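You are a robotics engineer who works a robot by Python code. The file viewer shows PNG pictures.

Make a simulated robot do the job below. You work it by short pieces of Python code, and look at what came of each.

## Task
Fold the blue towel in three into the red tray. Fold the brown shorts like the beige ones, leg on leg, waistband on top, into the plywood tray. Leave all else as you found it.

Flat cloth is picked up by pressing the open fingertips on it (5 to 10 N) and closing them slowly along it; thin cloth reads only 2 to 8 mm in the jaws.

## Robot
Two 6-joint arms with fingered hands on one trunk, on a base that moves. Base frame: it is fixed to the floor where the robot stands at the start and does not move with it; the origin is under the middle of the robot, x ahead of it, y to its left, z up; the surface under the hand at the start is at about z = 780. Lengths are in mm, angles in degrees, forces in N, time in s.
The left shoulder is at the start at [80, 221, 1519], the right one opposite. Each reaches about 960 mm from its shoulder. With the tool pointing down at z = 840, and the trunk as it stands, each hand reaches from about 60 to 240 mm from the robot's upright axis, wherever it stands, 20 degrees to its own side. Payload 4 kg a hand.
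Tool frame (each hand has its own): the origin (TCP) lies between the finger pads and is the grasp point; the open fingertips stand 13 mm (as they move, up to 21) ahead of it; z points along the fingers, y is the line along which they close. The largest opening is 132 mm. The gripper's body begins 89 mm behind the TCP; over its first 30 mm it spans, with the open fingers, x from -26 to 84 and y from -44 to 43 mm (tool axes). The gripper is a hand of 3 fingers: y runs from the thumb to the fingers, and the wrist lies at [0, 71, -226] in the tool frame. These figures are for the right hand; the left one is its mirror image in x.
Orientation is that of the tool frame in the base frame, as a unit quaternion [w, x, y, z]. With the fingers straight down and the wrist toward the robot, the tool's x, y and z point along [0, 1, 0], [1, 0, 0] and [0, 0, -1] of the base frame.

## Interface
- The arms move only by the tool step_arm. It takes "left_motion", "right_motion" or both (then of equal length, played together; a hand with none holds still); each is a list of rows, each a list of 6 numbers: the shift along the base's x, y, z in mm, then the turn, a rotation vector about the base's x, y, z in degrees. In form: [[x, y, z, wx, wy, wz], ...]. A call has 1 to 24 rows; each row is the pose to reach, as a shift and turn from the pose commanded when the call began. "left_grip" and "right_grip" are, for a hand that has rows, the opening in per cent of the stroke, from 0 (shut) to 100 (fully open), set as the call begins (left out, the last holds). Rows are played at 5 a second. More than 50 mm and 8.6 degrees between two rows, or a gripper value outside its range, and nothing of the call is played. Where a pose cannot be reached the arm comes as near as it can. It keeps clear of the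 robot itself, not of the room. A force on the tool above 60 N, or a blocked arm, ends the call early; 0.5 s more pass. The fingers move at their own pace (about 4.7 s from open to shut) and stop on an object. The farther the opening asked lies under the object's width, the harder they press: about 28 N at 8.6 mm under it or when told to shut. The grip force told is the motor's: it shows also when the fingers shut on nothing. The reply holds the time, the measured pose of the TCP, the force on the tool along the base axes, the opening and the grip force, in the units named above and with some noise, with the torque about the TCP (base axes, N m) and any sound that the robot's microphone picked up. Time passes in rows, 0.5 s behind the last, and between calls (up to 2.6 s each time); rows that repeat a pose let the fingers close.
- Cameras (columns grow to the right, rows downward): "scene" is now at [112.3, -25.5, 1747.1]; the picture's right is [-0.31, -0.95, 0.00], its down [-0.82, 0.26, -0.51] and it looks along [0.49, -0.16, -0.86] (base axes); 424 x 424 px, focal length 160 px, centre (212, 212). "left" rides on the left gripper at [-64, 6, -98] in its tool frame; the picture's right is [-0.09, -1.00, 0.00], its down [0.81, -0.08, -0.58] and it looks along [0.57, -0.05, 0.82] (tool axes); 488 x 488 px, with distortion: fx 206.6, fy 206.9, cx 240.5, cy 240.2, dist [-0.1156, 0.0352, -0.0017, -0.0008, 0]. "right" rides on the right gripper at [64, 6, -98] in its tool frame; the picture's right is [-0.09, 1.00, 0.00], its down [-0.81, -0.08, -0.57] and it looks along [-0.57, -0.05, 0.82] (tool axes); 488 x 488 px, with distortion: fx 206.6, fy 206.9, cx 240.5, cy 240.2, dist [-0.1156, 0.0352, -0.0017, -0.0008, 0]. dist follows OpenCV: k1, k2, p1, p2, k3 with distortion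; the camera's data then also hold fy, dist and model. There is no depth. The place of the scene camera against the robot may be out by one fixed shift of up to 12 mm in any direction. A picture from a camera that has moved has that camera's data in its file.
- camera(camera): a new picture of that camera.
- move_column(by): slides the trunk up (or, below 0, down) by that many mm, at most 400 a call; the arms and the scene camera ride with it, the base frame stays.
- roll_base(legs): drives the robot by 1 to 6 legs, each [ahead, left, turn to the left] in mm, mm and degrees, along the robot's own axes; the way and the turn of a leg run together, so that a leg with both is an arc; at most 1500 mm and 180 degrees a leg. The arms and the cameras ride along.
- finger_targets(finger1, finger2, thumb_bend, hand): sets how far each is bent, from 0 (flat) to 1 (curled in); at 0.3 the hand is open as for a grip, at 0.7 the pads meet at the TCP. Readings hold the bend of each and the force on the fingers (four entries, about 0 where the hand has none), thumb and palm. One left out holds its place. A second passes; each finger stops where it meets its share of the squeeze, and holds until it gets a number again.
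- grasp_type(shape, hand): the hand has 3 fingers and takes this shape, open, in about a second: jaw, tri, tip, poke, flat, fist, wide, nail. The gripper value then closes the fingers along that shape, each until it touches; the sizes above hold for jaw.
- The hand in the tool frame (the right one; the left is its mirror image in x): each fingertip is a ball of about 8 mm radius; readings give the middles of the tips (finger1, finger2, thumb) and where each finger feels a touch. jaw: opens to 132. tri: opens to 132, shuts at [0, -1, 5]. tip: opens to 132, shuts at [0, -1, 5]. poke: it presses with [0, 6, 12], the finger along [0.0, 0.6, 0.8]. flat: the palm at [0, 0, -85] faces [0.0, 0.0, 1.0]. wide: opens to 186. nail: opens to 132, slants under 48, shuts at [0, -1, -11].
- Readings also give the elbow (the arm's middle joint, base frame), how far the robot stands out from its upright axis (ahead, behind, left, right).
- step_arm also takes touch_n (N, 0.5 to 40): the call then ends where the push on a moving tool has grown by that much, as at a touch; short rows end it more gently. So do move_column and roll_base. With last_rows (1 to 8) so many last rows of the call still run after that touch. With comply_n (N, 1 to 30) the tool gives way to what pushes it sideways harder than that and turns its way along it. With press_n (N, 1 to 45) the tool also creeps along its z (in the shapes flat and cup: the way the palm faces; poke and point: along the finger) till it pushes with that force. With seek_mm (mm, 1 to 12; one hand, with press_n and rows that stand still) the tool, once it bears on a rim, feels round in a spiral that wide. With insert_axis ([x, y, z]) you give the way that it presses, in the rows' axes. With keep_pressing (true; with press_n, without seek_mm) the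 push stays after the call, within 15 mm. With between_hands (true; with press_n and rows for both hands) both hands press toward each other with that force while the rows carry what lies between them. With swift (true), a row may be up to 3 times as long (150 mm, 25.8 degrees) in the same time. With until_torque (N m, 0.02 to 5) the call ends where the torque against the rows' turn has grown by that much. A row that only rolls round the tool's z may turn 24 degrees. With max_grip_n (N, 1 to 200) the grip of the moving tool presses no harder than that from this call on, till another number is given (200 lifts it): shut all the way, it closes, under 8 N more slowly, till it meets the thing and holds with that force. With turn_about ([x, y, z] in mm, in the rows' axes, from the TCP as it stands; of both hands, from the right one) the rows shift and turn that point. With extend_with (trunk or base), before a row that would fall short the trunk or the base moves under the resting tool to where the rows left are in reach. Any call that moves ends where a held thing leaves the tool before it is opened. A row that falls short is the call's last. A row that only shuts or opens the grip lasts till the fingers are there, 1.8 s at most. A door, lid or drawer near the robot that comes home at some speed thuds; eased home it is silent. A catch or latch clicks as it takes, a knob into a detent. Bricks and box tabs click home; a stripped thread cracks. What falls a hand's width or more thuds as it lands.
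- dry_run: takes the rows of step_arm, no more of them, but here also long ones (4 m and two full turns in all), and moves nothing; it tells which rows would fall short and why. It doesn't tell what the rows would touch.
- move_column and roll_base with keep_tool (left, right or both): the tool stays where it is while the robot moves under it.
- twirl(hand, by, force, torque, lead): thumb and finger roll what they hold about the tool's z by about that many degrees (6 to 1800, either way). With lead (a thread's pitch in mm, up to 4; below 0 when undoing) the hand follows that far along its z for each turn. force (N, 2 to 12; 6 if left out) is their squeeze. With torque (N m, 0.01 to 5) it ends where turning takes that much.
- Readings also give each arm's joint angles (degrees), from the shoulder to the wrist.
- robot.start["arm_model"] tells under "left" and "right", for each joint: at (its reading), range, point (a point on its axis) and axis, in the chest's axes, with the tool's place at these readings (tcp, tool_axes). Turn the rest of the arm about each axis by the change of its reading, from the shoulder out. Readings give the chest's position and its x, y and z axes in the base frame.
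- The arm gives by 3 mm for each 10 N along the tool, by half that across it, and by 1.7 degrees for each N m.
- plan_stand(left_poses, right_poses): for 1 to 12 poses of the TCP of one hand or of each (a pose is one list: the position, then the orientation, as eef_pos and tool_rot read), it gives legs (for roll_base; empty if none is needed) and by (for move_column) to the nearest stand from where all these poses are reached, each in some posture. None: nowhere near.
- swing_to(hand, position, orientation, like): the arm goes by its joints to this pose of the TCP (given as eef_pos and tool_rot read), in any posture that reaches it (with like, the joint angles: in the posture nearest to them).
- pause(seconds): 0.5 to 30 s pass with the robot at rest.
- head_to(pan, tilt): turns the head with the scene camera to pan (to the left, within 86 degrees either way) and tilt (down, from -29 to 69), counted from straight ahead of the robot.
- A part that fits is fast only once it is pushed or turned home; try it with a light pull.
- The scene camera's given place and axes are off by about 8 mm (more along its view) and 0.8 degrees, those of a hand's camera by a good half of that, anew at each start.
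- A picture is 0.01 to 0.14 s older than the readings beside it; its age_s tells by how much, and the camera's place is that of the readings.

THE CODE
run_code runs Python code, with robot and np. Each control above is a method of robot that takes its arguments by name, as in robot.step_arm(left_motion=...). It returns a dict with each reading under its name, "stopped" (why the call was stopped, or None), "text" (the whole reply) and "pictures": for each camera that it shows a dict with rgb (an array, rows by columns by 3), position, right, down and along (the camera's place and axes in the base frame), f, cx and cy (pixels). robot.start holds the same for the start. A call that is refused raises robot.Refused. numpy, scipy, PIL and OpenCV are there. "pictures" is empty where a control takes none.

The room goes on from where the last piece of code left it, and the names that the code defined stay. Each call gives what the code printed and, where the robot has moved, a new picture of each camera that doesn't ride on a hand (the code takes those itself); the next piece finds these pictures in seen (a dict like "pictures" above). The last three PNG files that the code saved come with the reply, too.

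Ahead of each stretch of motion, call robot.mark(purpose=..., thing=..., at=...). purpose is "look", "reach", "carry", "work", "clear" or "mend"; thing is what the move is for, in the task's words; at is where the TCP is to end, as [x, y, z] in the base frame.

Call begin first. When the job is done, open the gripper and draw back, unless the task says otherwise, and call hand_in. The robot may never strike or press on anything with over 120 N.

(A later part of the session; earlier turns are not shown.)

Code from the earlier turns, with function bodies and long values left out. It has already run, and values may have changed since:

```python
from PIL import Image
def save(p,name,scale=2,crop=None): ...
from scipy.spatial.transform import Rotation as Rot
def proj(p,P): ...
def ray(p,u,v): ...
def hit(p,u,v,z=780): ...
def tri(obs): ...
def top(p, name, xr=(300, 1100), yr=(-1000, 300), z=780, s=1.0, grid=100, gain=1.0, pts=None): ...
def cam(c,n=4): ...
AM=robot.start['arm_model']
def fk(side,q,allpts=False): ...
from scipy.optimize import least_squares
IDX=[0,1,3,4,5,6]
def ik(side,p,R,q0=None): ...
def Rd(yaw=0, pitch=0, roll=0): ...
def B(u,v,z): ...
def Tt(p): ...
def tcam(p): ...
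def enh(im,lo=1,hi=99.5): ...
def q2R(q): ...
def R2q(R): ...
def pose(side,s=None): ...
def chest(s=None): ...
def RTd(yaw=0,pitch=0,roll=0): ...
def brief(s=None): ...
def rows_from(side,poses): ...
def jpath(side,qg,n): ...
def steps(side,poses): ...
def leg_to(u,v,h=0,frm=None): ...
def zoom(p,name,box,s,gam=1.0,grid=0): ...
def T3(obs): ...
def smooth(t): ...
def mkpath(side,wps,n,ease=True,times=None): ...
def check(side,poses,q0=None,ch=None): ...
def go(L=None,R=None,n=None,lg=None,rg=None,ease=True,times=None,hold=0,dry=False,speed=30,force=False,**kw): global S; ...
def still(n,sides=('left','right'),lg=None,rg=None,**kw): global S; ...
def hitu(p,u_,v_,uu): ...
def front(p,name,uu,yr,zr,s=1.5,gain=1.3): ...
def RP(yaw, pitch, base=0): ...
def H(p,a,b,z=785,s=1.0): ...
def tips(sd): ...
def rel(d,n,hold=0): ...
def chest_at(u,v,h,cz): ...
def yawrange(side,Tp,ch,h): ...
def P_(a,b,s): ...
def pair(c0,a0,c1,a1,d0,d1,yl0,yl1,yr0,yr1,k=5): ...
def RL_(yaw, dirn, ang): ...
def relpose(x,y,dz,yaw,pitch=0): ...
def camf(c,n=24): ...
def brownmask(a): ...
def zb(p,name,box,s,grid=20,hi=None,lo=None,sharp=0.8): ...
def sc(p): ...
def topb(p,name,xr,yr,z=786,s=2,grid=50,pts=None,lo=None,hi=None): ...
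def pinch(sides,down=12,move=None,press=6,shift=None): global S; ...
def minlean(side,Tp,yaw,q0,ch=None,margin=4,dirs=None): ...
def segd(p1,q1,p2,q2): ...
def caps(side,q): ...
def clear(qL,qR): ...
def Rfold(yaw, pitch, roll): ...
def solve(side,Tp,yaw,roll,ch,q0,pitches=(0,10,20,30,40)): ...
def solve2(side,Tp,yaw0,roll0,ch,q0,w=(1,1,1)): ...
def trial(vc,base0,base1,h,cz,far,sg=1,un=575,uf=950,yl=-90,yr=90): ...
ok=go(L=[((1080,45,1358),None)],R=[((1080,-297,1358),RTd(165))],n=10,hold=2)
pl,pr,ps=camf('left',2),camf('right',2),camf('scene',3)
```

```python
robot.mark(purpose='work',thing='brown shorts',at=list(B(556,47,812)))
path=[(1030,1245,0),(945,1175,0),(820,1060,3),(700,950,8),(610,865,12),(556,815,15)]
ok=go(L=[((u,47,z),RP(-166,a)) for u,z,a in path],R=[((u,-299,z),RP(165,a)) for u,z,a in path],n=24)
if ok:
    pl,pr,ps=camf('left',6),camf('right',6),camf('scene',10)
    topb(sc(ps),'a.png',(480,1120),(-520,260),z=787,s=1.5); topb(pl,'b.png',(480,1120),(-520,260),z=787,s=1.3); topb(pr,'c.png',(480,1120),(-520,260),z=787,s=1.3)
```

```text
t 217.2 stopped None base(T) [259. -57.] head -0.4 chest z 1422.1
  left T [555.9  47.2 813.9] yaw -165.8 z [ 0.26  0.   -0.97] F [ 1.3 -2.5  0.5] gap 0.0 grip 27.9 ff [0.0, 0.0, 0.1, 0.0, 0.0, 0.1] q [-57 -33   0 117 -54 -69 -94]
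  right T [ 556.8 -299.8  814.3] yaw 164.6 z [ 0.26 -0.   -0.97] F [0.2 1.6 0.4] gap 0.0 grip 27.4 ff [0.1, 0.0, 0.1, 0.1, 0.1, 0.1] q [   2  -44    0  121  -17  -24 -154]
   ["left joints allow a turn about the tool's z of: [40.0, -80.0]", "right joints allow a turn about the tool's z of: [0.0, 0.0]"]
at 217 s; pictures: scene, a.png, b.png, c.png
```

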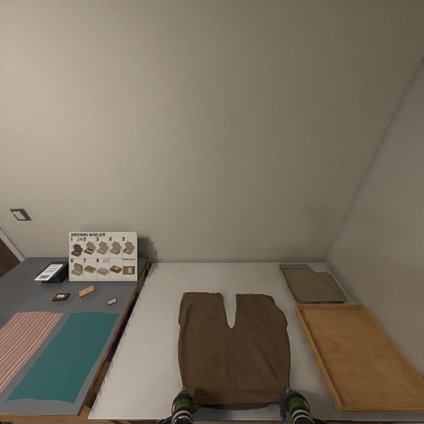

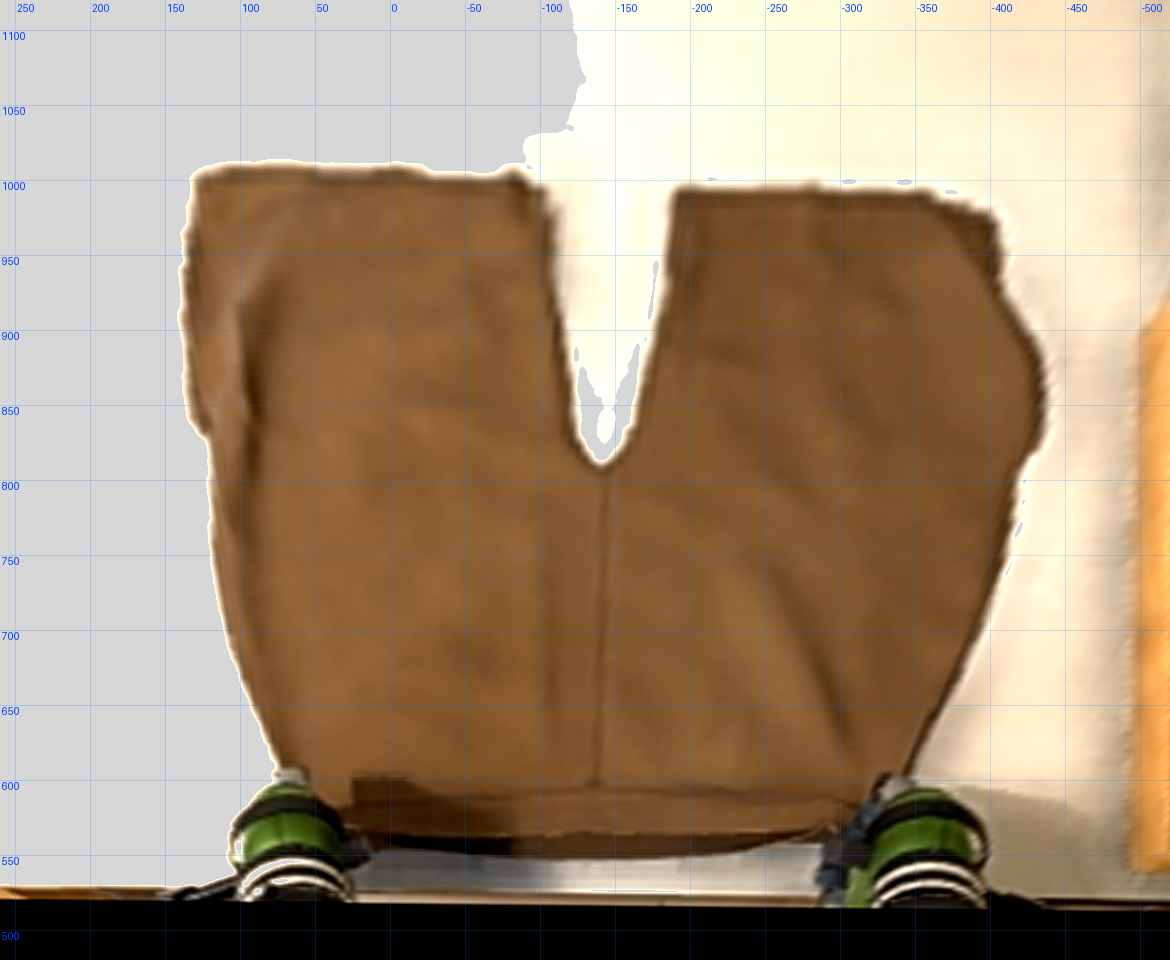

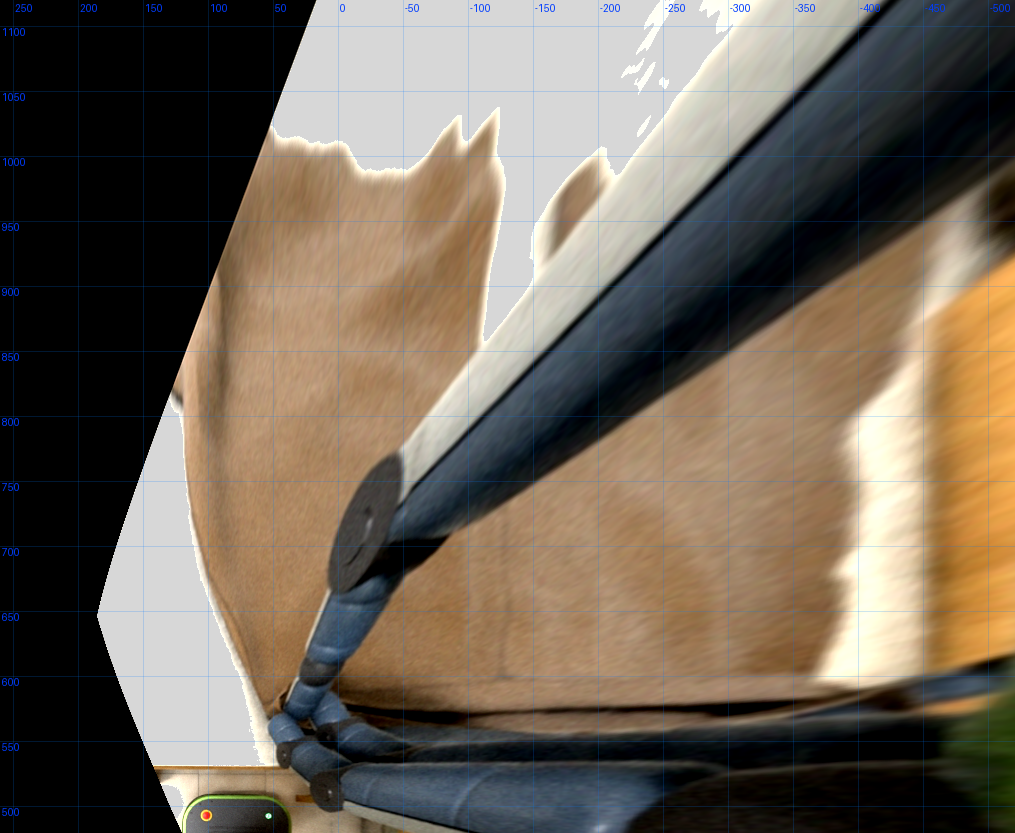

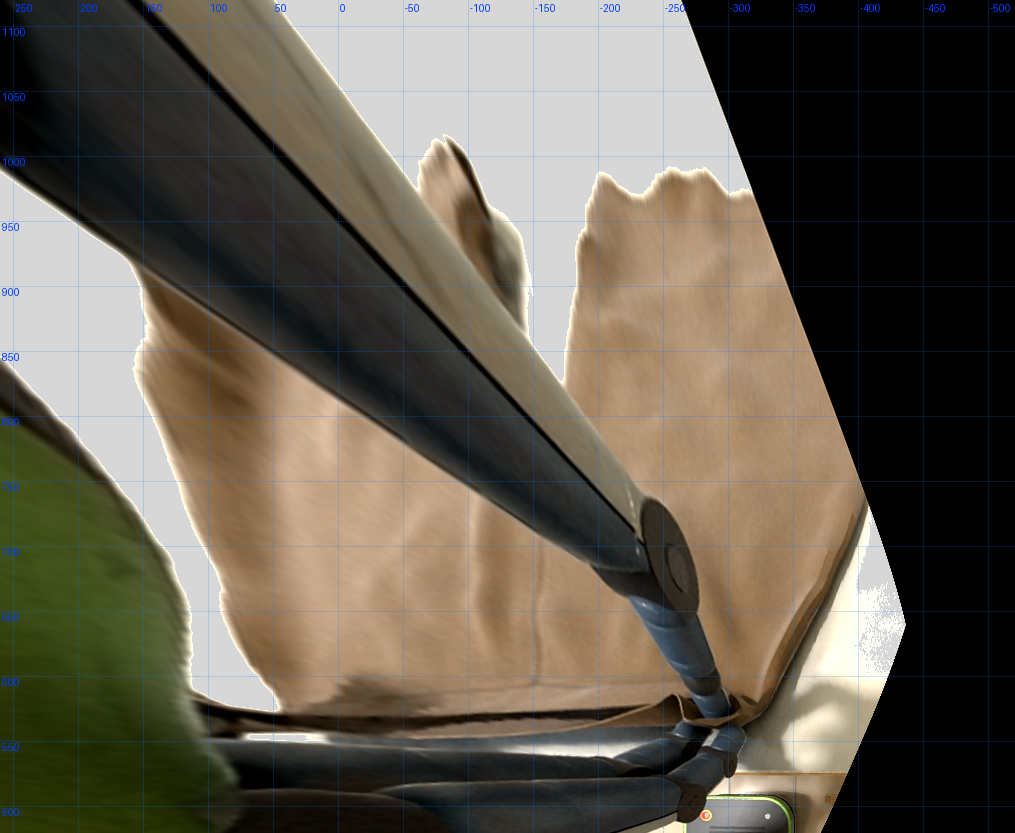

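```python
robot.mark(purpose='clear',thing='brown shorts',at=list(B(545,47,860)))
go(L=[((549,47,811),RP(-166,12))],R=[((549,-299,811),RP(163,12))],n=4,lg=18,rg=18,ease=False)
go(L=[((530,50,815),RP(-166,5)),((530,58,860),RP(-165,0))],R=[((530,-302,815),RP(162,5)),((530,-308,860),RP(160,0))],n=6)
robot.mark(purpose='reach',thing='brown shorts',at=list(B(930,150,890)))
go(L=[((640,90,930),RTd(-160)),((900,170,960),RTd(-150))],R=[((640,-340,930),RTd(156)),((900,-440,960),RTd(145))],n=14,lg=45,rg=45)
S=robot.move_column(by=-75); brief()
pl,pr,ps=camf('left',10),camf('right',8),camf('scene',10)
topb(sc(ps),'a.png',(500,1100),(-520,260),z=787,s=1.5); zb(pl,'b.png',(60,100,420,380),3); zb(pr,'c.png',(60,80,420,380),3)
```

```text
t 218.6 stopped None base(T) [259. -57.] head -0.4 chest z 1422.1
  left T [549.8  46.6 811.1] yaw -165.8 z [ 0.21 -0.   -0.98] F [ 0.7 -1.   0.4] gap 24.6 grip 0.0 ff [0.0, 0.0, 0.0, 0.0, 0.0, 0.0] q [-56 -33   0 118 -51 -69 -96]
  right T [ 549.8 -299.4  811.4] yaw 162.7 z [ 0.22 -0.   -0.98] F [0.6 0.3 0. ] gap 23.0 grip 5.4 ff [0.0, 0.1, 0.0, 0.1, 0.1, 0.1] q [   1  -44    0  122  -21  -28 -150]
   ["left joints allow a turn about the tool's z of: [40.0, -70.0]", "right joints allow a turn about the tool's z of: [0.0, 0.0]"]
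t 220.6 stopped None base(T) [259. -57.] head -0.4 chest z 1422.1
  left T [529.5  57.7 859.6] yaw -165.0 z [-0.01 -0.   -1.  ] F [ 0.6 -0.2  0.1] gap 23.8 grip 0.1 ff [0.0, 0.0, 0.0, 0.0, 0.0, 0.0] q [ -46  -33    0  129  -35  -77 -116]
  right T [ 529.8 -308.2  859.7] yaw 160.2 z [-0.  0. -1.] F [-0.4 -0.2  0.5] gap 24.2 grip 0.0 ff [0.1, 0.0, 0.1, 0.0, 0.0, 0.0] q [   3  -41    0  133  -13  -53 -160]
   ["left joints allow a turn about the tool's z of: [40.0, -50.0]", "right joints allow a turn about the tool's z of: [80.0, 0.0]"]
t 224.7 stopped None base(T) [259. -57.] head -0.4 chest z 1422.1
  left T [901.  169.6 959.8] yaw -149.9 z [-0.  0. -1.] F [-0.  -0.3 -0.1] gap 58.5 grip 0.0 ff [0.1, 0.0, 0.0, 0.1, 0.1, 0.0] q [  -3   20    0   94  -21  -80 -149]
  right T [ 899.6 -439.4  959.6] yaw 145.0 z [-0. -0. -1.] F [ 0.7 -0.4  0. ] gap 58.9 grip 0.0 ff [0.0, 0.0, 0.0, 0.0, 0.0, 0.0] q [  13   23    0   89  -14  -75 -160]
   ["left joints allow a turn about the tool's z of: [20.0, -70.0]", "right joints allow a turn about the tool's z of: [90.0, -10.0]"]
t 226.3 stopped None base(T) [259. -57.] head -0.4 chest z 1346.9
  left T [901.  169.3 885. ] yaw -149.9 z [-0.  0. -1.] F [ 0.2 -0.1  0.1] gap 58.5 grip 0.0 ff [0.0, 0.1, 0.0, 0.1, 0.0, 0.1] q [  -3   20    0   94  -21  -80 -149]
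  right T [ 899.4 -438.9  885.4] yaw 145.0 z [-0. -0. -1.] F [-0.2  0.5  0.6] gap 58.9 grip 0.0 ff [0.0, 0.0, 0.1, 0.0, 0.0, 0.0] q [  13   23    0   89  -14  -75 -160]
at 226 s; pictures: scene, a.png, b.png, c.png
```

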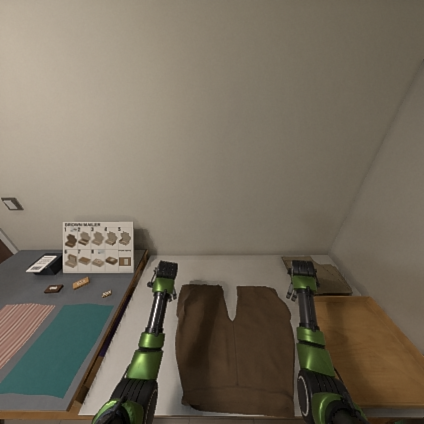

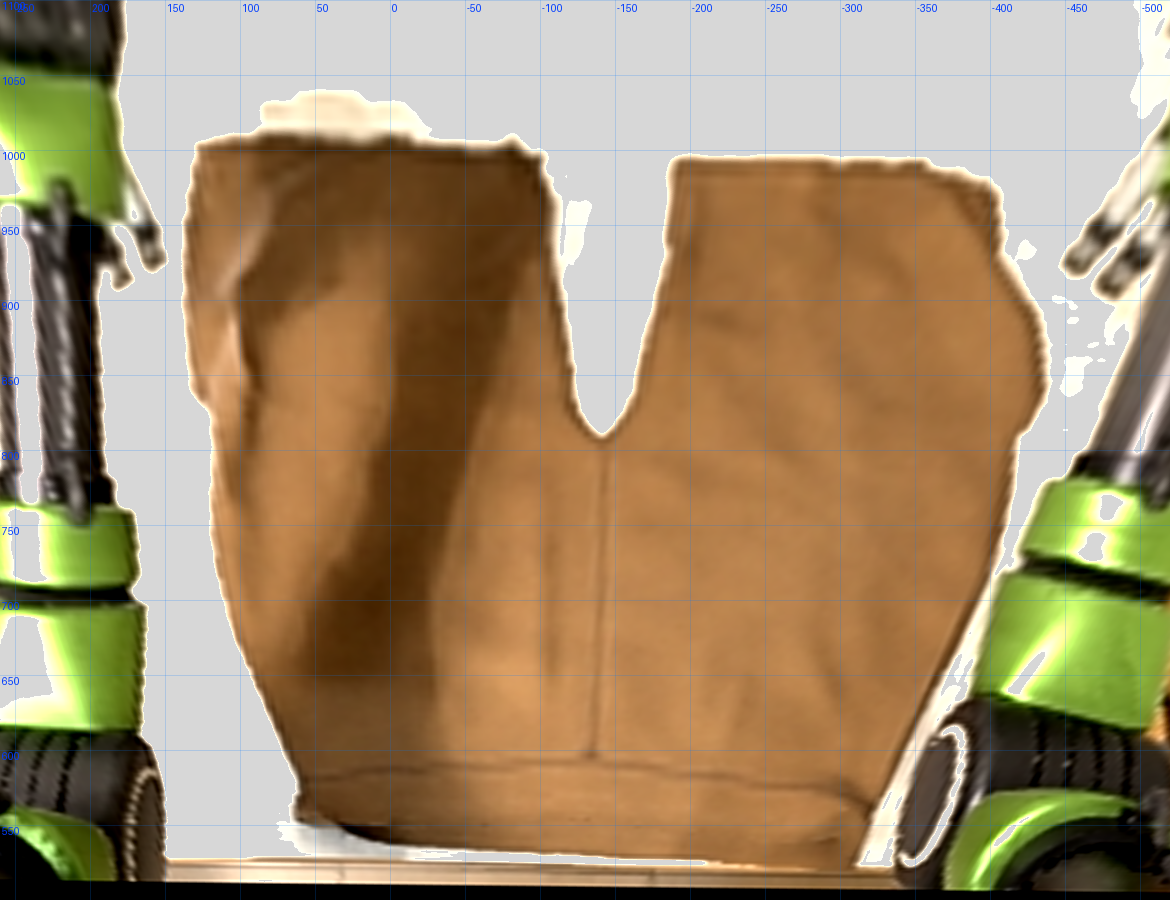

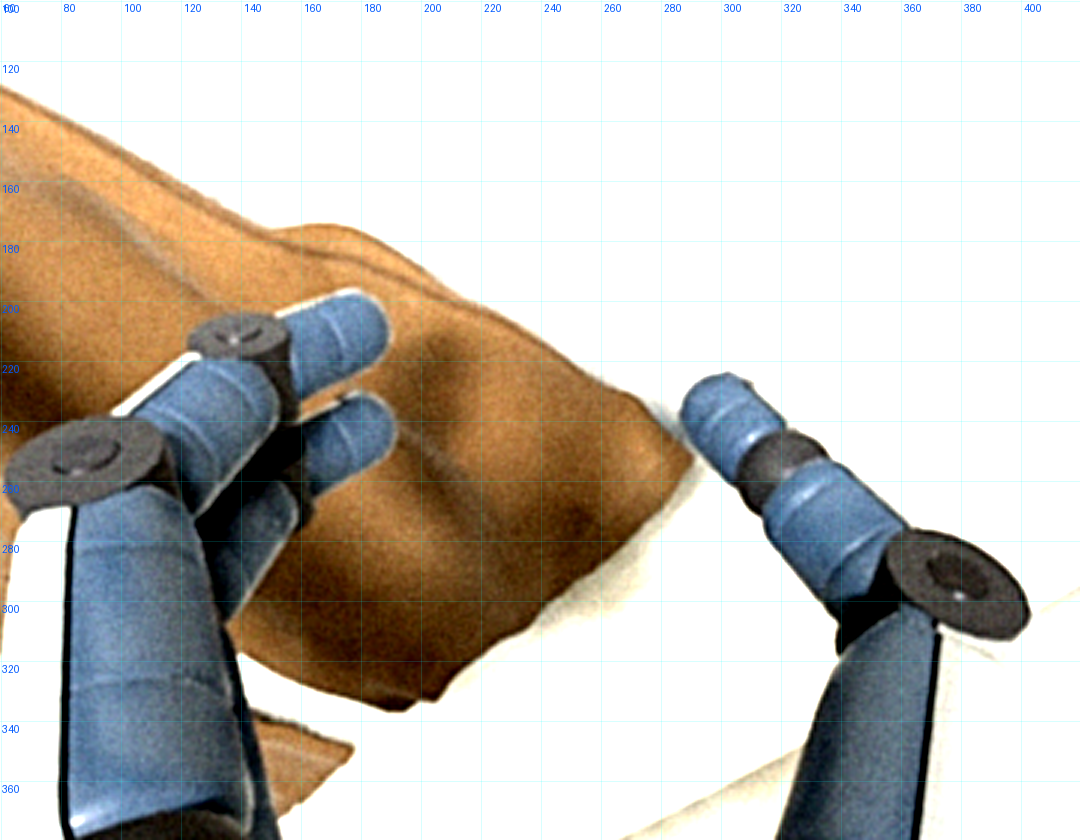

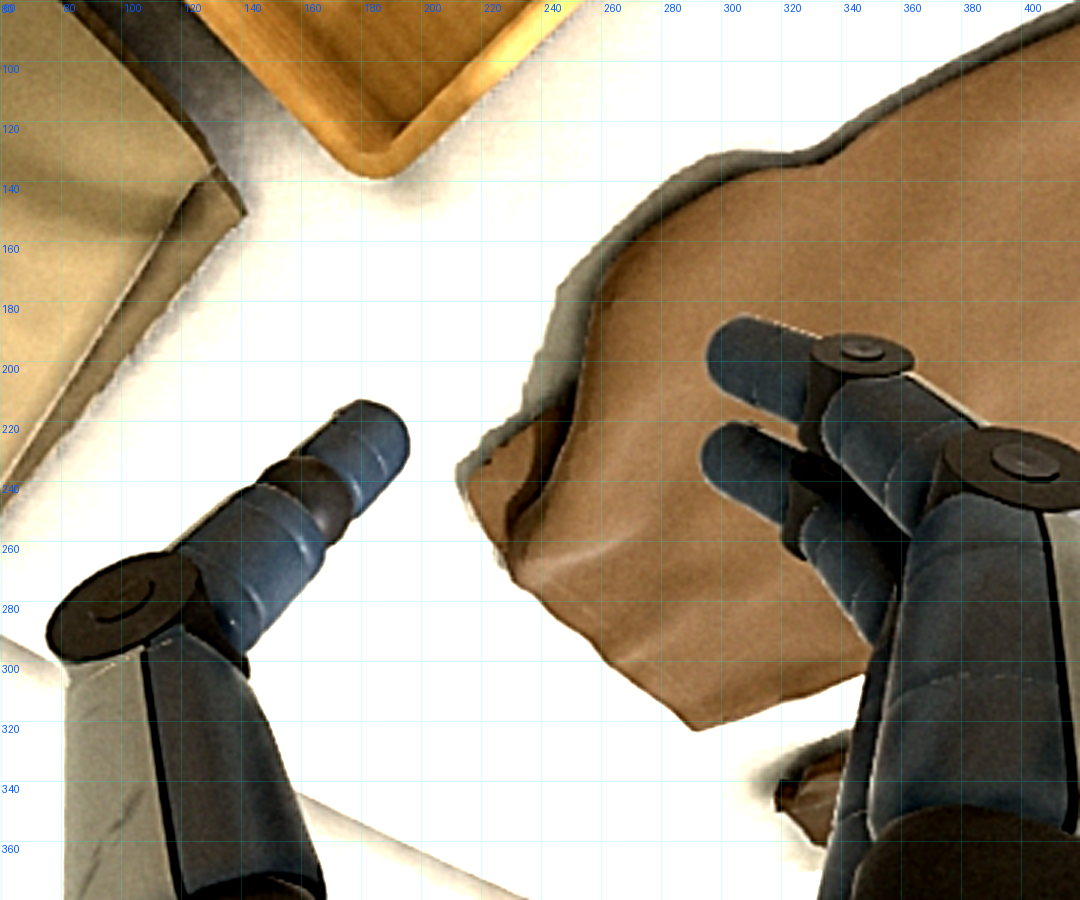

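```python
topb(pr,'a.png',(780,1040),(-500,-260),z=786,s=3.8,grid=20); topb(pl,'b.png',(760,1040),(-20,220),z=786,s=3.6,grid=20)
```

```text
at 226 s; pictures: a.png, b.png
```

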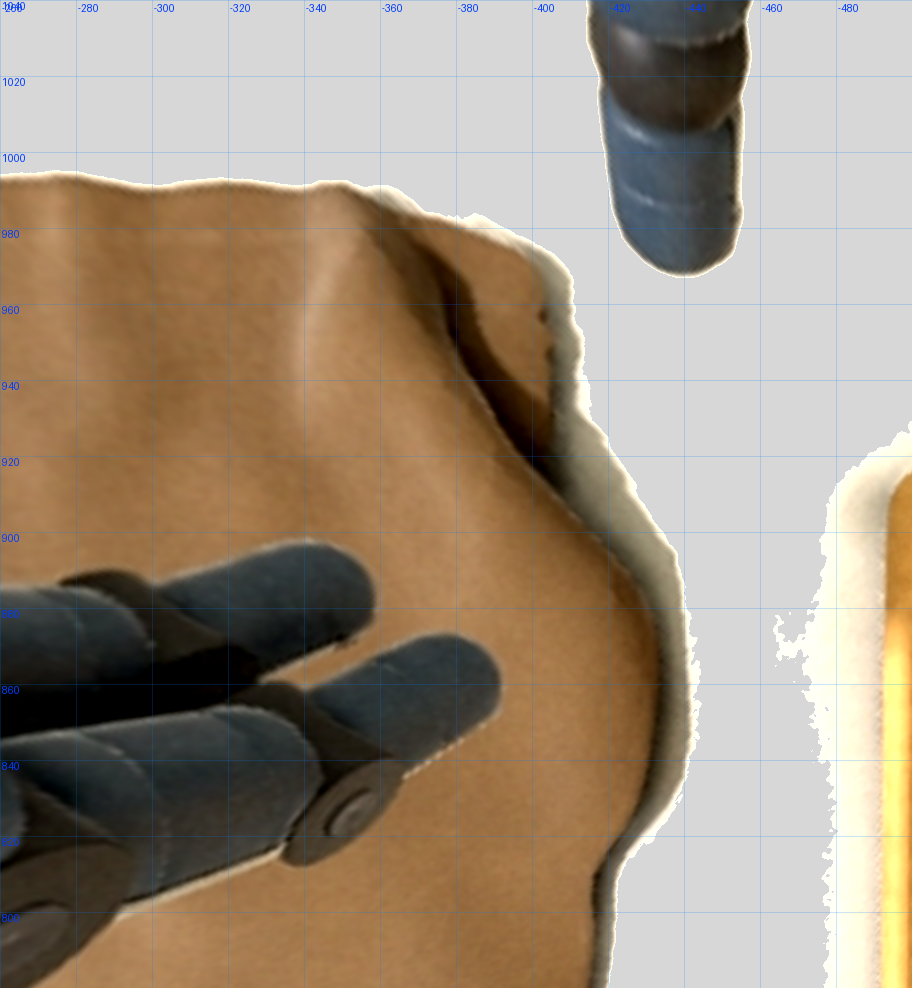

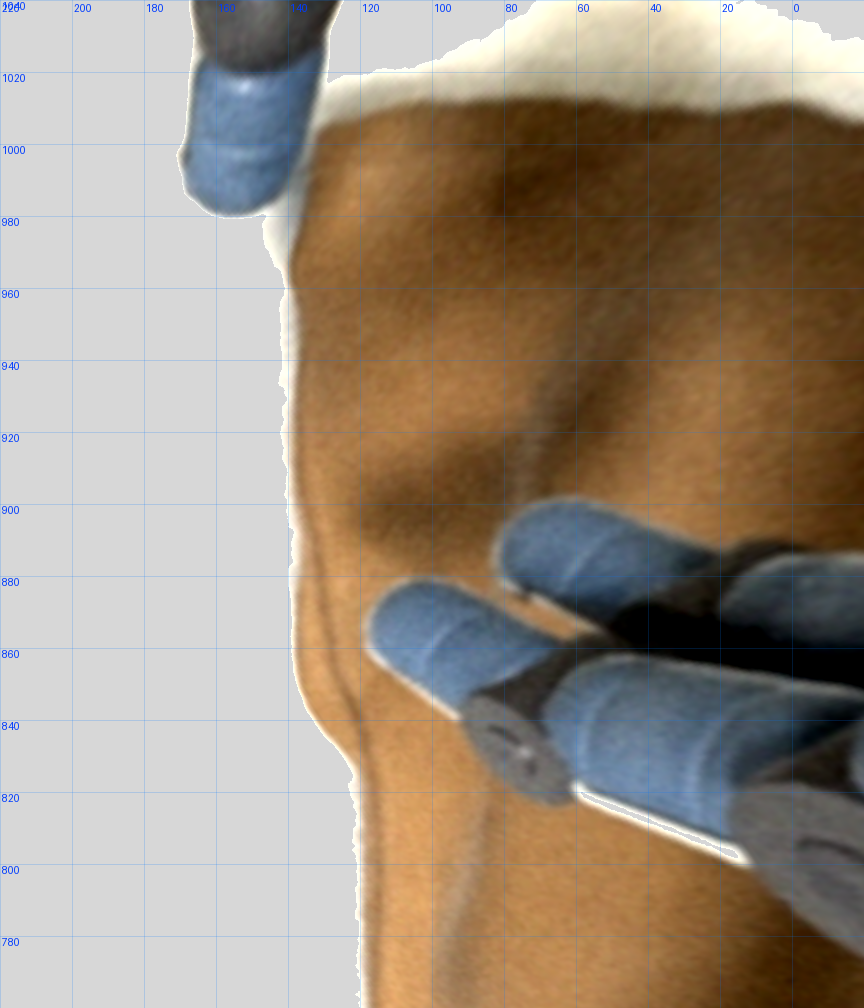

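```python
robot.mark(purpose='work',thing='brown shorts',at=list(B(955,-440,797)))
go(R=[((945,-405,850),RTd(132)),((952,-399,806),RTd(125))],rg=4,n=9)
S=robot.step_arm(right_motion=rel((0,0,-7),3,2),press_n=5); brief()
S=robot.step_arm(right_motion=rel((6,-42,0),8),press_n=5); brief()
pr,ps=camf('right',6),camf('scene',8)
topb(pr,'a.png',(780,1040),(-500,-240),z=786,s=3.5,grid=20); topb(sc(ps),'b.png',(500,1100),(-520,260),z=787,s=1.4)
```

```text
t 228.6 stopped None base(T) [259. -57.] head -0.4 chest z 1346.9
  left T [901.1 170.1 884.9] yaw -149.9 z [-0.  0. -1.] F [ 0.2 -0.3  0. ] gap 58.5 grip 0.0 ff [0.1, 0.1, 0.0, 0.1, 0.0, 0.0] q [  -3   20    0   94  -21  -80 -149]
  right T [ 952.9 -398.9  805. ] yaw 124.8 z [ 0.  0. -1.] F [ 0.2 -0.4  1.2] gap 4.7 grip 0.0 ff [0.0, 0.0, 0.2, 0.1, 0.0, 0.0] q [   6   32    0   62  -31  -68 -126]
   ["right joints allow a turn about the tool's z of: [60.0, -30.0]"]
t 230.1 stopped None base(T) [259. -57.] head -0.4 chest z 1346.9
  left T [901.  170.2 884.8] yaw -149.9 z [-0.  0. -1.] F [-0.1 -0.  -0.4] gap 58.5 grip 0.1 ff [0.0, 0.1, 0.1, 0.0, 0.0, 0.0] q [  -3   20    0   93  -21  -80 -149]
  right T [ 952.9 -399.1  796.3] yaw 124.8 z [ 0.    0.01 -1.  ] F [-0.5  0.3  5.6] gap 5.5 grip 0.0 ff [0.0, 0.0, 0.0, 0.0, 0.0, 0.0] q [   6   32    0   60  -31  -66 -125]
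   ["right joints allow a turn about the tool's z of: [60.0, -30.0]"]
t 232.2 stopped None base(T) [259. -57.] head -0.4 chest z 1346.9
  left T [901.  170.2 885.1] yaw -149.9 z [-0.  0. -1.] F [ 0.1 -0.3  0.2] gap 58.5 grip 0.0 ff [0.0, 0.0, 0.1, 0.0, 0.0, 0.1] q [  -3   20    0   94  -21  -80 -149]
  right T [ 958.8 -439.6  796.4] yaw 124.8 z [ 0.    0.01 -1.  ] F [-0.2  2.1  4.1] gap 4.7 grip 0.0 ff [0.0, 0.0, 0.0, 0.1, 0.0, 0.0] q [  10   34    0   56  -30  -63 -128]
   ["right joints allow a turn about the tool's z of: [50.0, -30.0]"]
at 232 s; pictures: scene, a.png, b.png
```

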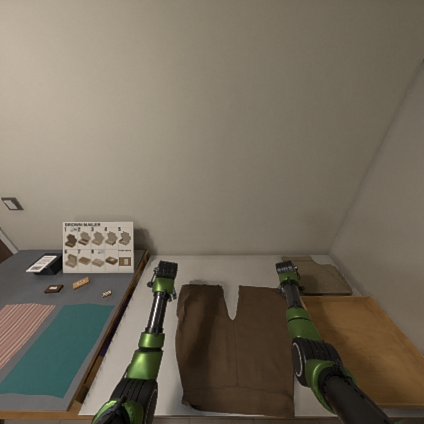

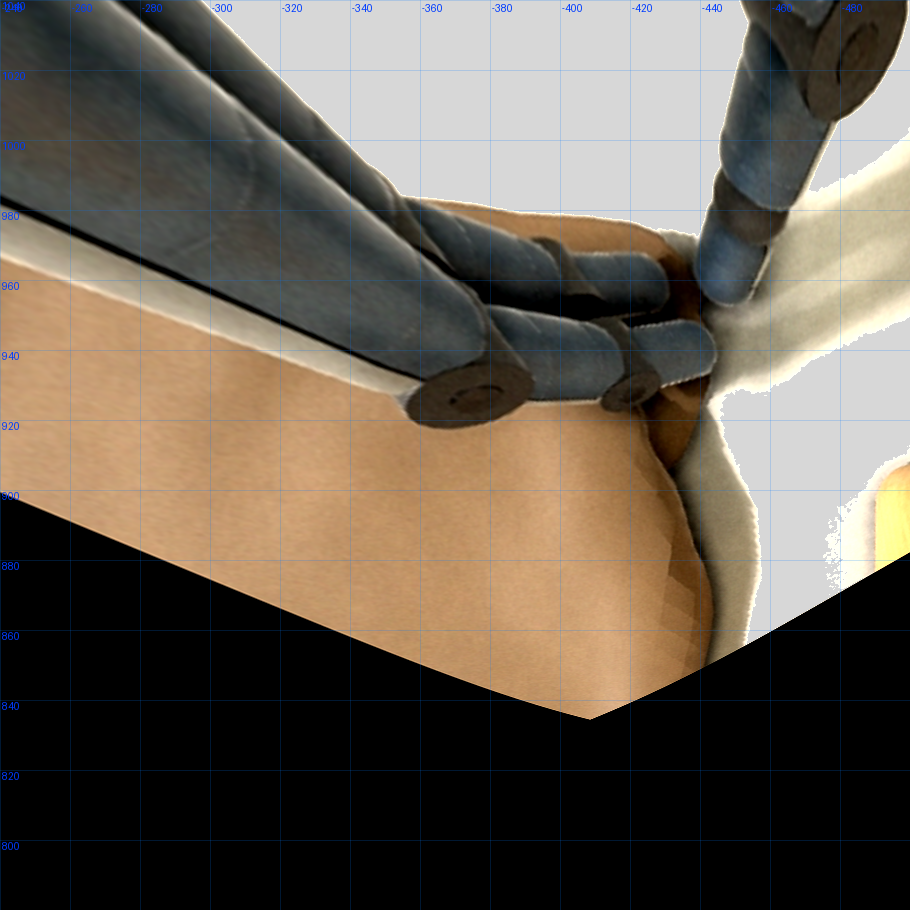

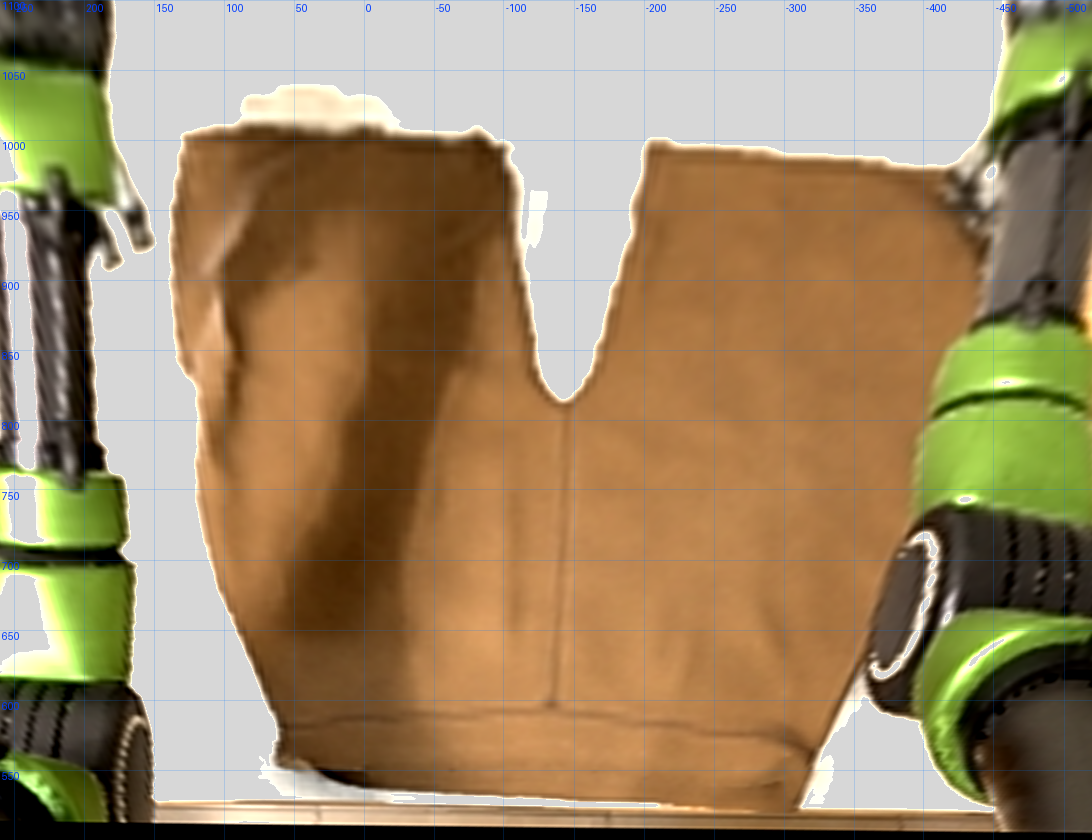

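```python
def ride(Tp,b0,b1):
    a=np.radians(b1[2]-b0[2]); d=np.array(Tp[:2])-b0[:2]; return np.r_[np.array(b1[:2])+[d[0]*np.cos(a)-d[1]*np.sin(a),d[0]*np.sin(a)+d[1]*np.cos(a)],Tp[2]]
def trial3(b0,b1,cz0,cz1):
    qs={'left':[-10,10,0,90,-30,-80,-70],'right':[-10,10,0,90,-30,-80,-70]}; out=[]
    keys=[(b0,cz0,(955,112,797),-90,(597,42,797),110,0),(b0,cz0,(950,20,985),-90,(593,-20,920),105,0),(b1,cz1,(935,-405,812),-95,(572,-300,812),80,20)]
    for i,(b,cz,pl_,yl,pr_,yr,ro) in enumerate(keys):
        ch=chest_at(*b,cz); o=[]
        for sd,p,y in (('right',pr_,yr),('left',pl_,yl)):
            q,e,rv=solve2(sd,p,y,ro,ch,qs[sd],w=(3 if i==0 else 1,0.5,1)); qs[sd]=q; o.append('%s%s'%('!' if e>2 else '',np.round(rv).astype(int).tolist()))
        out.append(' '.join(o)+' c%d'%clear(qs['left'],qs['right']))
    return ' | '.join(out),ride((950,20,985),b0,b1).round(),ride((593,-20,920),b0,b1).round()
for b0,b1 in [((275,60,-20),(280,-90,-36)),((275,20,-20),(285,-130,-36)),((275,-20,-15),(290,-170,-31)),((280,20,-10),(290,-130,-26)),((265,-20,-25),(275,-170,-41))]:
    for cz0,cz1 in ((1420,1420),(1390,1390)): print(b0,b1,cz0,*trial3(b0,b1,cz0,cz1))
```

```text
(275, 60, -20) (280, -90, -36) 1420 [0, 0, 0] [0, 0, 0] c13 | [3, -12, 3] [-1, -17, -5] c-2 | [0, 0, 0] [-27, -24, -10] c31 [ 918. -315.  985.] [ 564. -255.  920.]
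(275, 60, -20) (280, -90, -36) 1390 [0, 0, 0] [0, 0, 0] c-16 | [3, -16, 4] [-1, -21, -6] c8 | [0, 0, 0] [-22, -23, -9] c27 [ 918. -315.  985.] [ 564. -255.  920.]
(275, 20, -20) (285, -130, -36) 1420 [0, 0, 0] [0, 0, 0] c-8 | [4, -15, 5] [-1, -15, -4] c-13 | [0, 0, 0] [-19, -21, -7] c36 [ 934. -316.  985.] [ 580. -256.  920.]
(275, 20, -20) (285, -130, -36) 1390 [0, 0, 0] [0, 0, 0] c-38 | [5, -19, 6] [-1, -20, -5] c-3 | [0, 0, 0] [-15, -19, -6] c35 [ 934. -316.  985.] [ 580. -256.  920.]
(275, -20, -15) (290, -170, -31) 1420 [0, 0, 0] [0, 0, 0] c-6 | [6, -18, 7] [-1, -11, -3] c-10 | [0, 0, 0] [-16, -20, -7] c36 [ 950. -318.  985.] [ 596. -258.  920.]
(275, -20, -15) (290, -170, -31) 1390 [0, -4, 2] [0, 0, 0] c-25 | [7, -23, 8] [0, -16, -4] c-3 | [0, -1, 0] [-13, -17, -5] c38 [ 950. -318.  985.] [ 596. -258.  920.]
(280, 20, -10) (290, -130, -26) 1420 [0, 0, 0] [0, -2, 0] c19 | [7, -17, 6] [-1, -11, -4] c11 | [0, 0, 0] [-27, -25, -11] c24 [ 934. -315.  985.] [ 580. -255.  920.]
(280, 20, -10) (290, -130, -26) 1390 [0, -6, 3] [0, -1, 0] c6 | [8, -21, 7] [-1, -17, -5] c18 | [0, 0, 0] [-23, -24, -9] c19 [ 934. -315.  985.] [ 580. -255.  920.]
(265, -20, -25) (275, -170, -41) 1420 [0, 0, 0] [0, 0, 0] c-30 | [4, -15, 5] [0, -13, -3] c-38 | [0, 0, 0] [-11, -15, -4] c50 [ 944. -320.  985.] [ 590. -260.  920.]
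(265, -20, -25) (275, -170, -41) 1390 [0, 0, 0] [0, 0, 0] c-60 | [4, -19, 6] [0, -17, -4] c-34 | [0, 0, 0] [-8, -12, -3] c48 [ 944. -320.  985.] [ 590. -260.  920.]
at 232 s; pictures: none, as the robot has not moved
```

```python
brief()
```

```text
t 232.2 stopped None base(T) [259. -57.] head -0.4 chest z 1346.9
  left T [901.  170.2 885.1] yaw -149.9 z [-0.  0. -1.] F [ 0.1 -0.3  0.2] gap 58.5 grip 0.0 ff [0.0, 0.0, 0.1, 0.0, 0.0, 0.1] q [  -3   20    0   94  -21  -80 -149]
  right T [ 958.8 -439.6  796.4] yaw 124.8 z [ 0.    0.01 -1.  ] F [-0.2  2.1  4.1] gap 4.7 grip 0.0 ff [0.0, 0.0, 0.0, 0.1, 0.0, 0.0] q [  10   34    0   56  -30  -63 -128]
   ["right joints allow a turn about the tool's z of: [50.0, -30.0]"]
at 232 s; pictures: none, as the robot has not moved
```

```python
ps=sc(camf('scene',16)); pl=camf('left',12); pr=camf('right',12)
topb(ps,'a.png',(480,1100),(-560,260),s=1.2)
Image.fromarray(np.clip(ps['rgb'],0,255).astype(np.uint8)).resize((1060,1060),Image.BICUBIC).save('b.png')
im=np.concatenate([pl['rgb'],pr['rgb']],1); Image.fromarray(np.clip(im,0,255).astype(np.uint8)).resize((1464,732),Image.BICUBIC).save('c.png')
```

```text
at 232 s; pictures: a.png, b.png, c.png
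```

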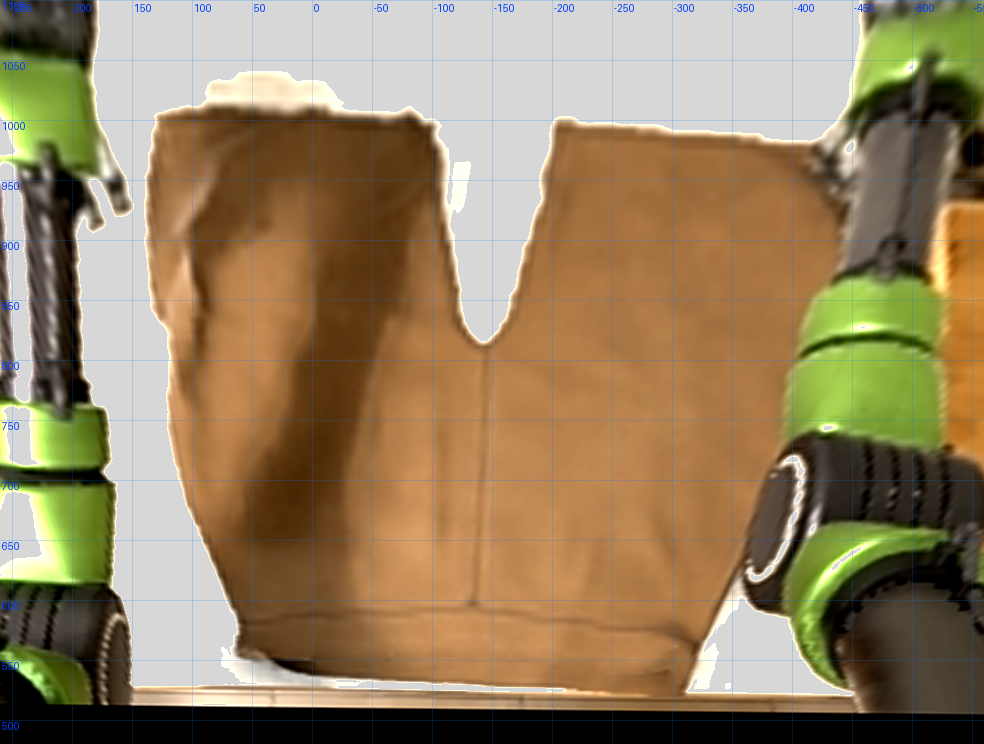

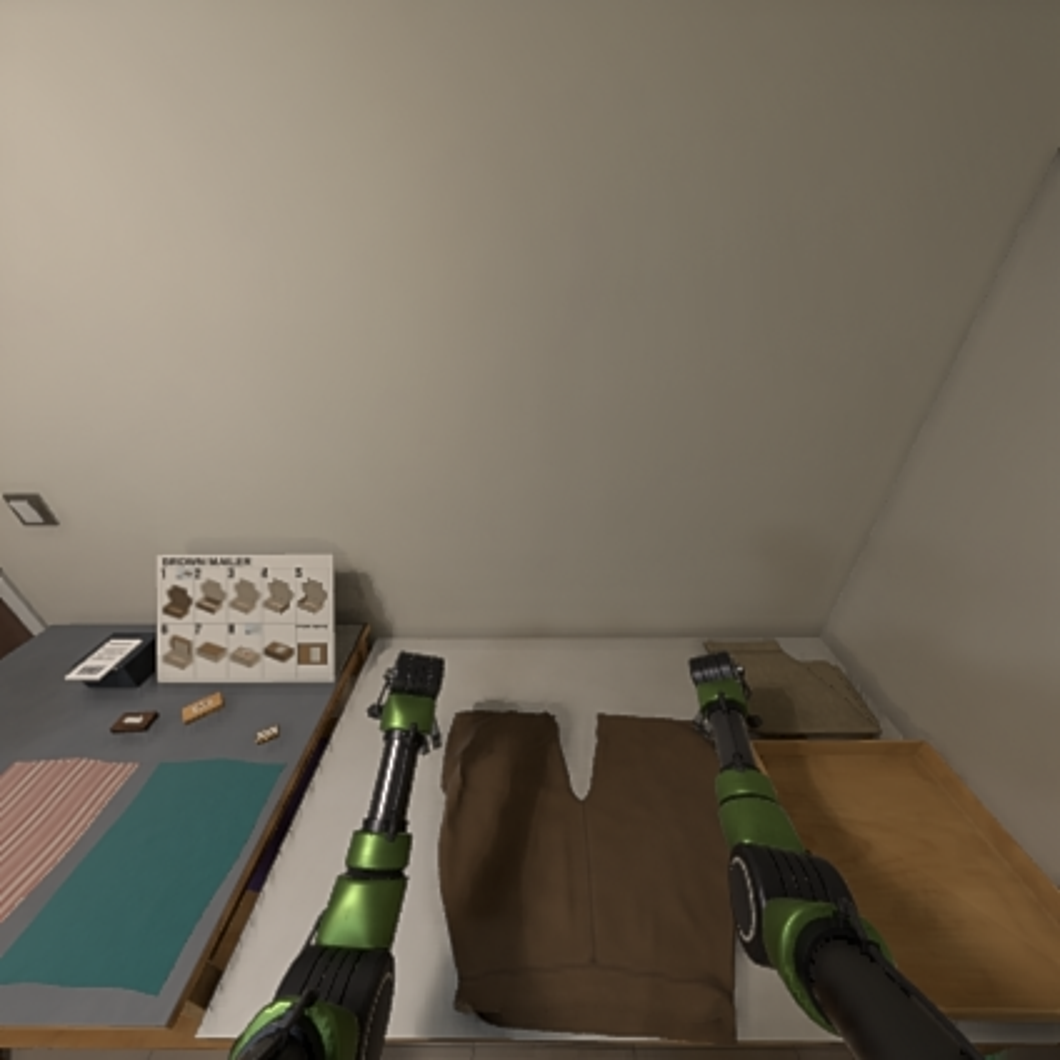

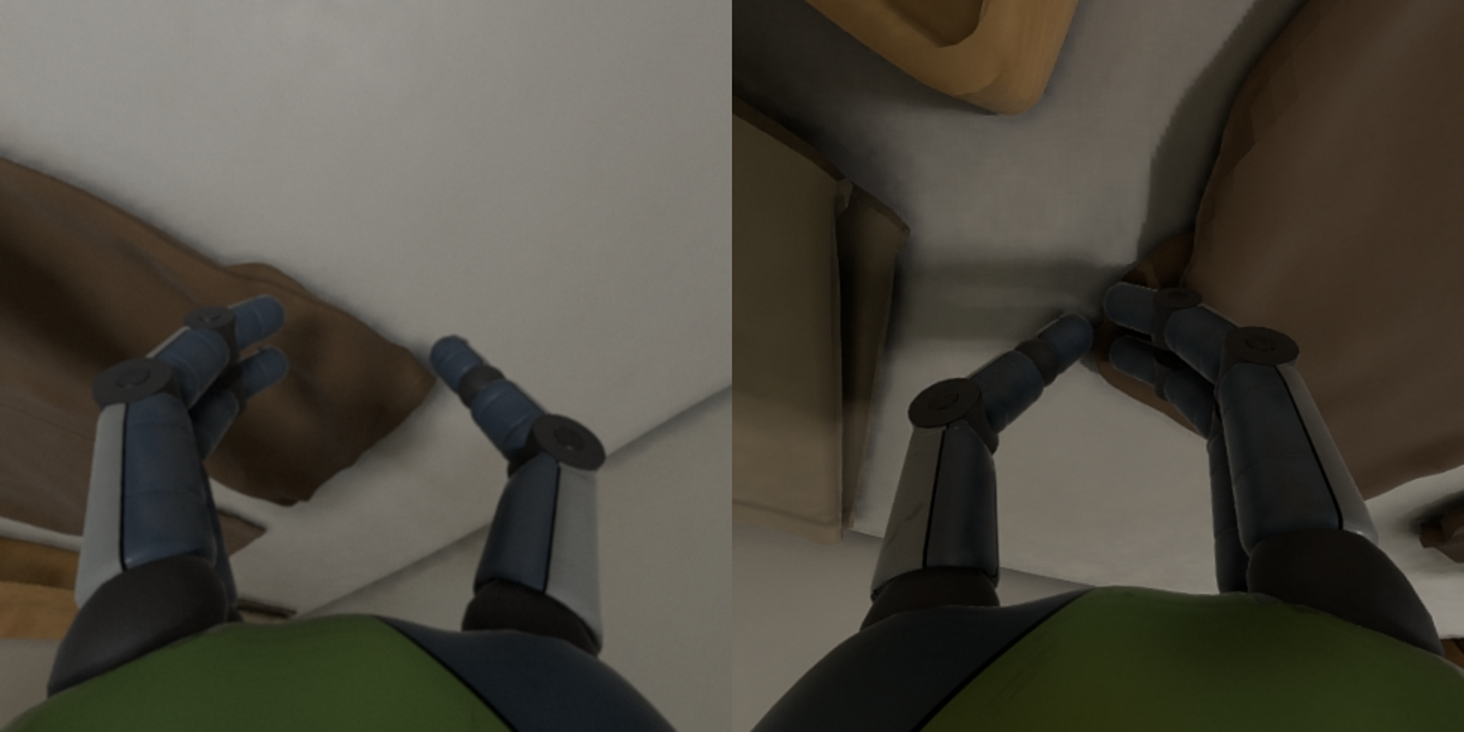

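```python
for b0 in [(280,20,-10),(285,40,-14),(275,60,-20),(290,20,-14)]:
    for cz in (1400,1420,1440):
        print(b0,cz,trial3(b0,(290,-160,-30),cz,cz))
```

```text
(280, 20, -10) 1400 ('[0, -4, 2] [0, -3, 0] c0 | [7, -20, 7] [-1, -15, -4] c15 | [0, 0, 0] [-16, -20, -7] c32', array([ 920., -389.,  985.]), array([ 570., -305.,  920.]))
(280, 20, -10) 1420 ('[0, 0, 0] [0, -2, 0] c19 | [7, -17, 6] [-1, -11, -4] c11 | [0, 0, 0] [-19, -21, -7] c32', array([ 920., -389.,  985.]), array([ 570., -305.,  920.]))
(280, 20, -10) 1440 ('[0, 0, 0] [0, -3, 0] c47 | [6, -14, 5] [2, 16, 0] c110 | [0, 0, 0] [-22, -22, -8] c33', array([ 920., -389.,  985.]), array([ 570., -305.,  920.]))
(285, 40, -14) 1400 ('[0, -1, 0] [0, 0, 0] c-1 | [6, -18, 6] [-1, -18, -5] c15 | [0, 0, 0] [-16, -20, -7] c32', array([ 924., -363.,  985.]), array([ 570., -303.,  920.]))
(285, 40, -14) 1420 ('[0, 0, 0] [0, 0, 0] c19 | [5, -15, 5] [-1, -15, -4] c9 | [0, 0, 0] [-19, -21, -7] c32', array([ 924., -363.,  985.]), array([ 570., -303.,  920.]))
(285, 40, -14) 1440 ('[0, 0, 0] [0, -3, 0] c28 | [4, -12, 4] [-1, -11, -4] c4 | [0, 0, 0] [-22, -22, -8] c33', array([ 924., -363.,  985.]), array([ 570., -303.,  920.]))
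(275, 60, -20) 1400 ('[0, 0, 0] [0, 0, 0] c-8 | [3, -14, 4] [-2, -20, -5] c4 | [0, 0, 0] [-16, -20, -7] c32', array([ 948., -317.,  985.]), array([ 589., -294.,  920.]))
(275, 60, -20) 1420 ('[0, 0, 0] [0, 0, 0] c13 | [3, -12, 3] [-1, -17, -5] c-2 | [0, 0, 0] [-19, -21, -7] c32', array([ 948., -317.,  985.]), array([ 589., -294.,  920.]))
(275, 60, -20) 1440 ('[0, 0, 0] [0, 0, 0] c40 | [2, -9, 3] [-1, -13, -4] c-9 | [0, 0, 0] [-22, -22, -8] c33', array([ 948., -317.,  985.]), array([ 589., -294.,  920.]))
(290, 20, -14) 1400 ('[0, -3, 1] [0, 0, 0] c-9 | [7, -20, 7] [-1, -18, -5] c15 | [0, 0, 0] [-16, -20, -7] c32', array([ 924., -342.,  985.]), array([ 570., -282.,  920.]))
(290, 20, -14) 1420 ('[0, 0, 0] [0, 0, 0] c0 | [6, -17, 6] [-1, -15, -4] c7 | [0, 0, 0] [-19, -21, -7] c32', array([ 924., -342.,  985.]), array([ 570., -282.,  920.]))
(290, 20, -14) 1440 ('[0, 0, 0] [0, -1, 0] c20 | [5, -14, 5] [-1, -12, -3] c3 | [0, 0, 0] [-22, -22, -8] c33', array([ 924., -342.,  985.]), array([ 570., -282.,  920.]))
at 232 s; pictures: none, as the robot has not moved
```

```python
robot.mark(purpose='reach',thing='brown shorts',at=list(B(955,115,860)))
S=robot.move_column(by=80); brief()
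S=robot.roll_base(legs=[leg_to(280,20,-10)]); brief()
ps=sc(camf('scene',12)); pl=camf('left',12); pr=camf('right',12)
topb(ps,'a.png',(480,1100),(-560,260),s=1.2)
topb(pl,'b.png',(760,1060),(-100,220),s=3)
im=np.concatenate([pl['rgb'],pr['rgb']],1); Image.fromarray(np.clip(im*1.3,0,255).astype(np.uint8)).resize((1464,732),Image.BICUBIC).save('c.png')
```

```text
t 233.8 stopped None base(T) [259. -57.] head -0.4 chest z 1426.6
  left T [901.2 169.7 964.2] yaw -149.9 z [-0.  0. -1.] F [ 0.5 -0.2 -0.1] gap 58.5 grip 0.0 ff [0.1, 0.1, 0.0, 0.0, 0.0, 0.1] q [  -3   20    0   94  -21  -80 -149]
  right T [ 959.1 -441.5  873.5] yaw 124.8 z [ 0.  0. -1.] F [-0.7  0.8 -1.4] gap 4.3 grip 0.0 ff [0.0, 0.0, 0.0, 0.1, 0.0, 0.1] q [  10   34    0   56  -30  -63 -128]
t 235.8 stopped None base(T) [281.  21.] head -10.4 chest z 1426.6
  left T [950.1 134.9 965.2] yaw -159.6 z [-0.  0. -1.] F [ 0.3 -0.1  0.2] gap 58.5 grip 0.1 ff [0.0, 0.0, 0.0, 0.0, 0.0, 0.0] q [  -3   20    0   94  -21  -80 -149]
  right T [ 903.2 -477.   873.9] yaw 115.1 z [ 0.  0. -1.] F [ 0.2 -0.3  0.8] gap 4.3 grip 0.1 ff [0.0, 0.1, 0.0, 0.0, 0.0, 0.1] q [  10   34    0   56  -30  -63 -128]
at 236 s; pictures: scene, a.png, b.png, c.png
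```

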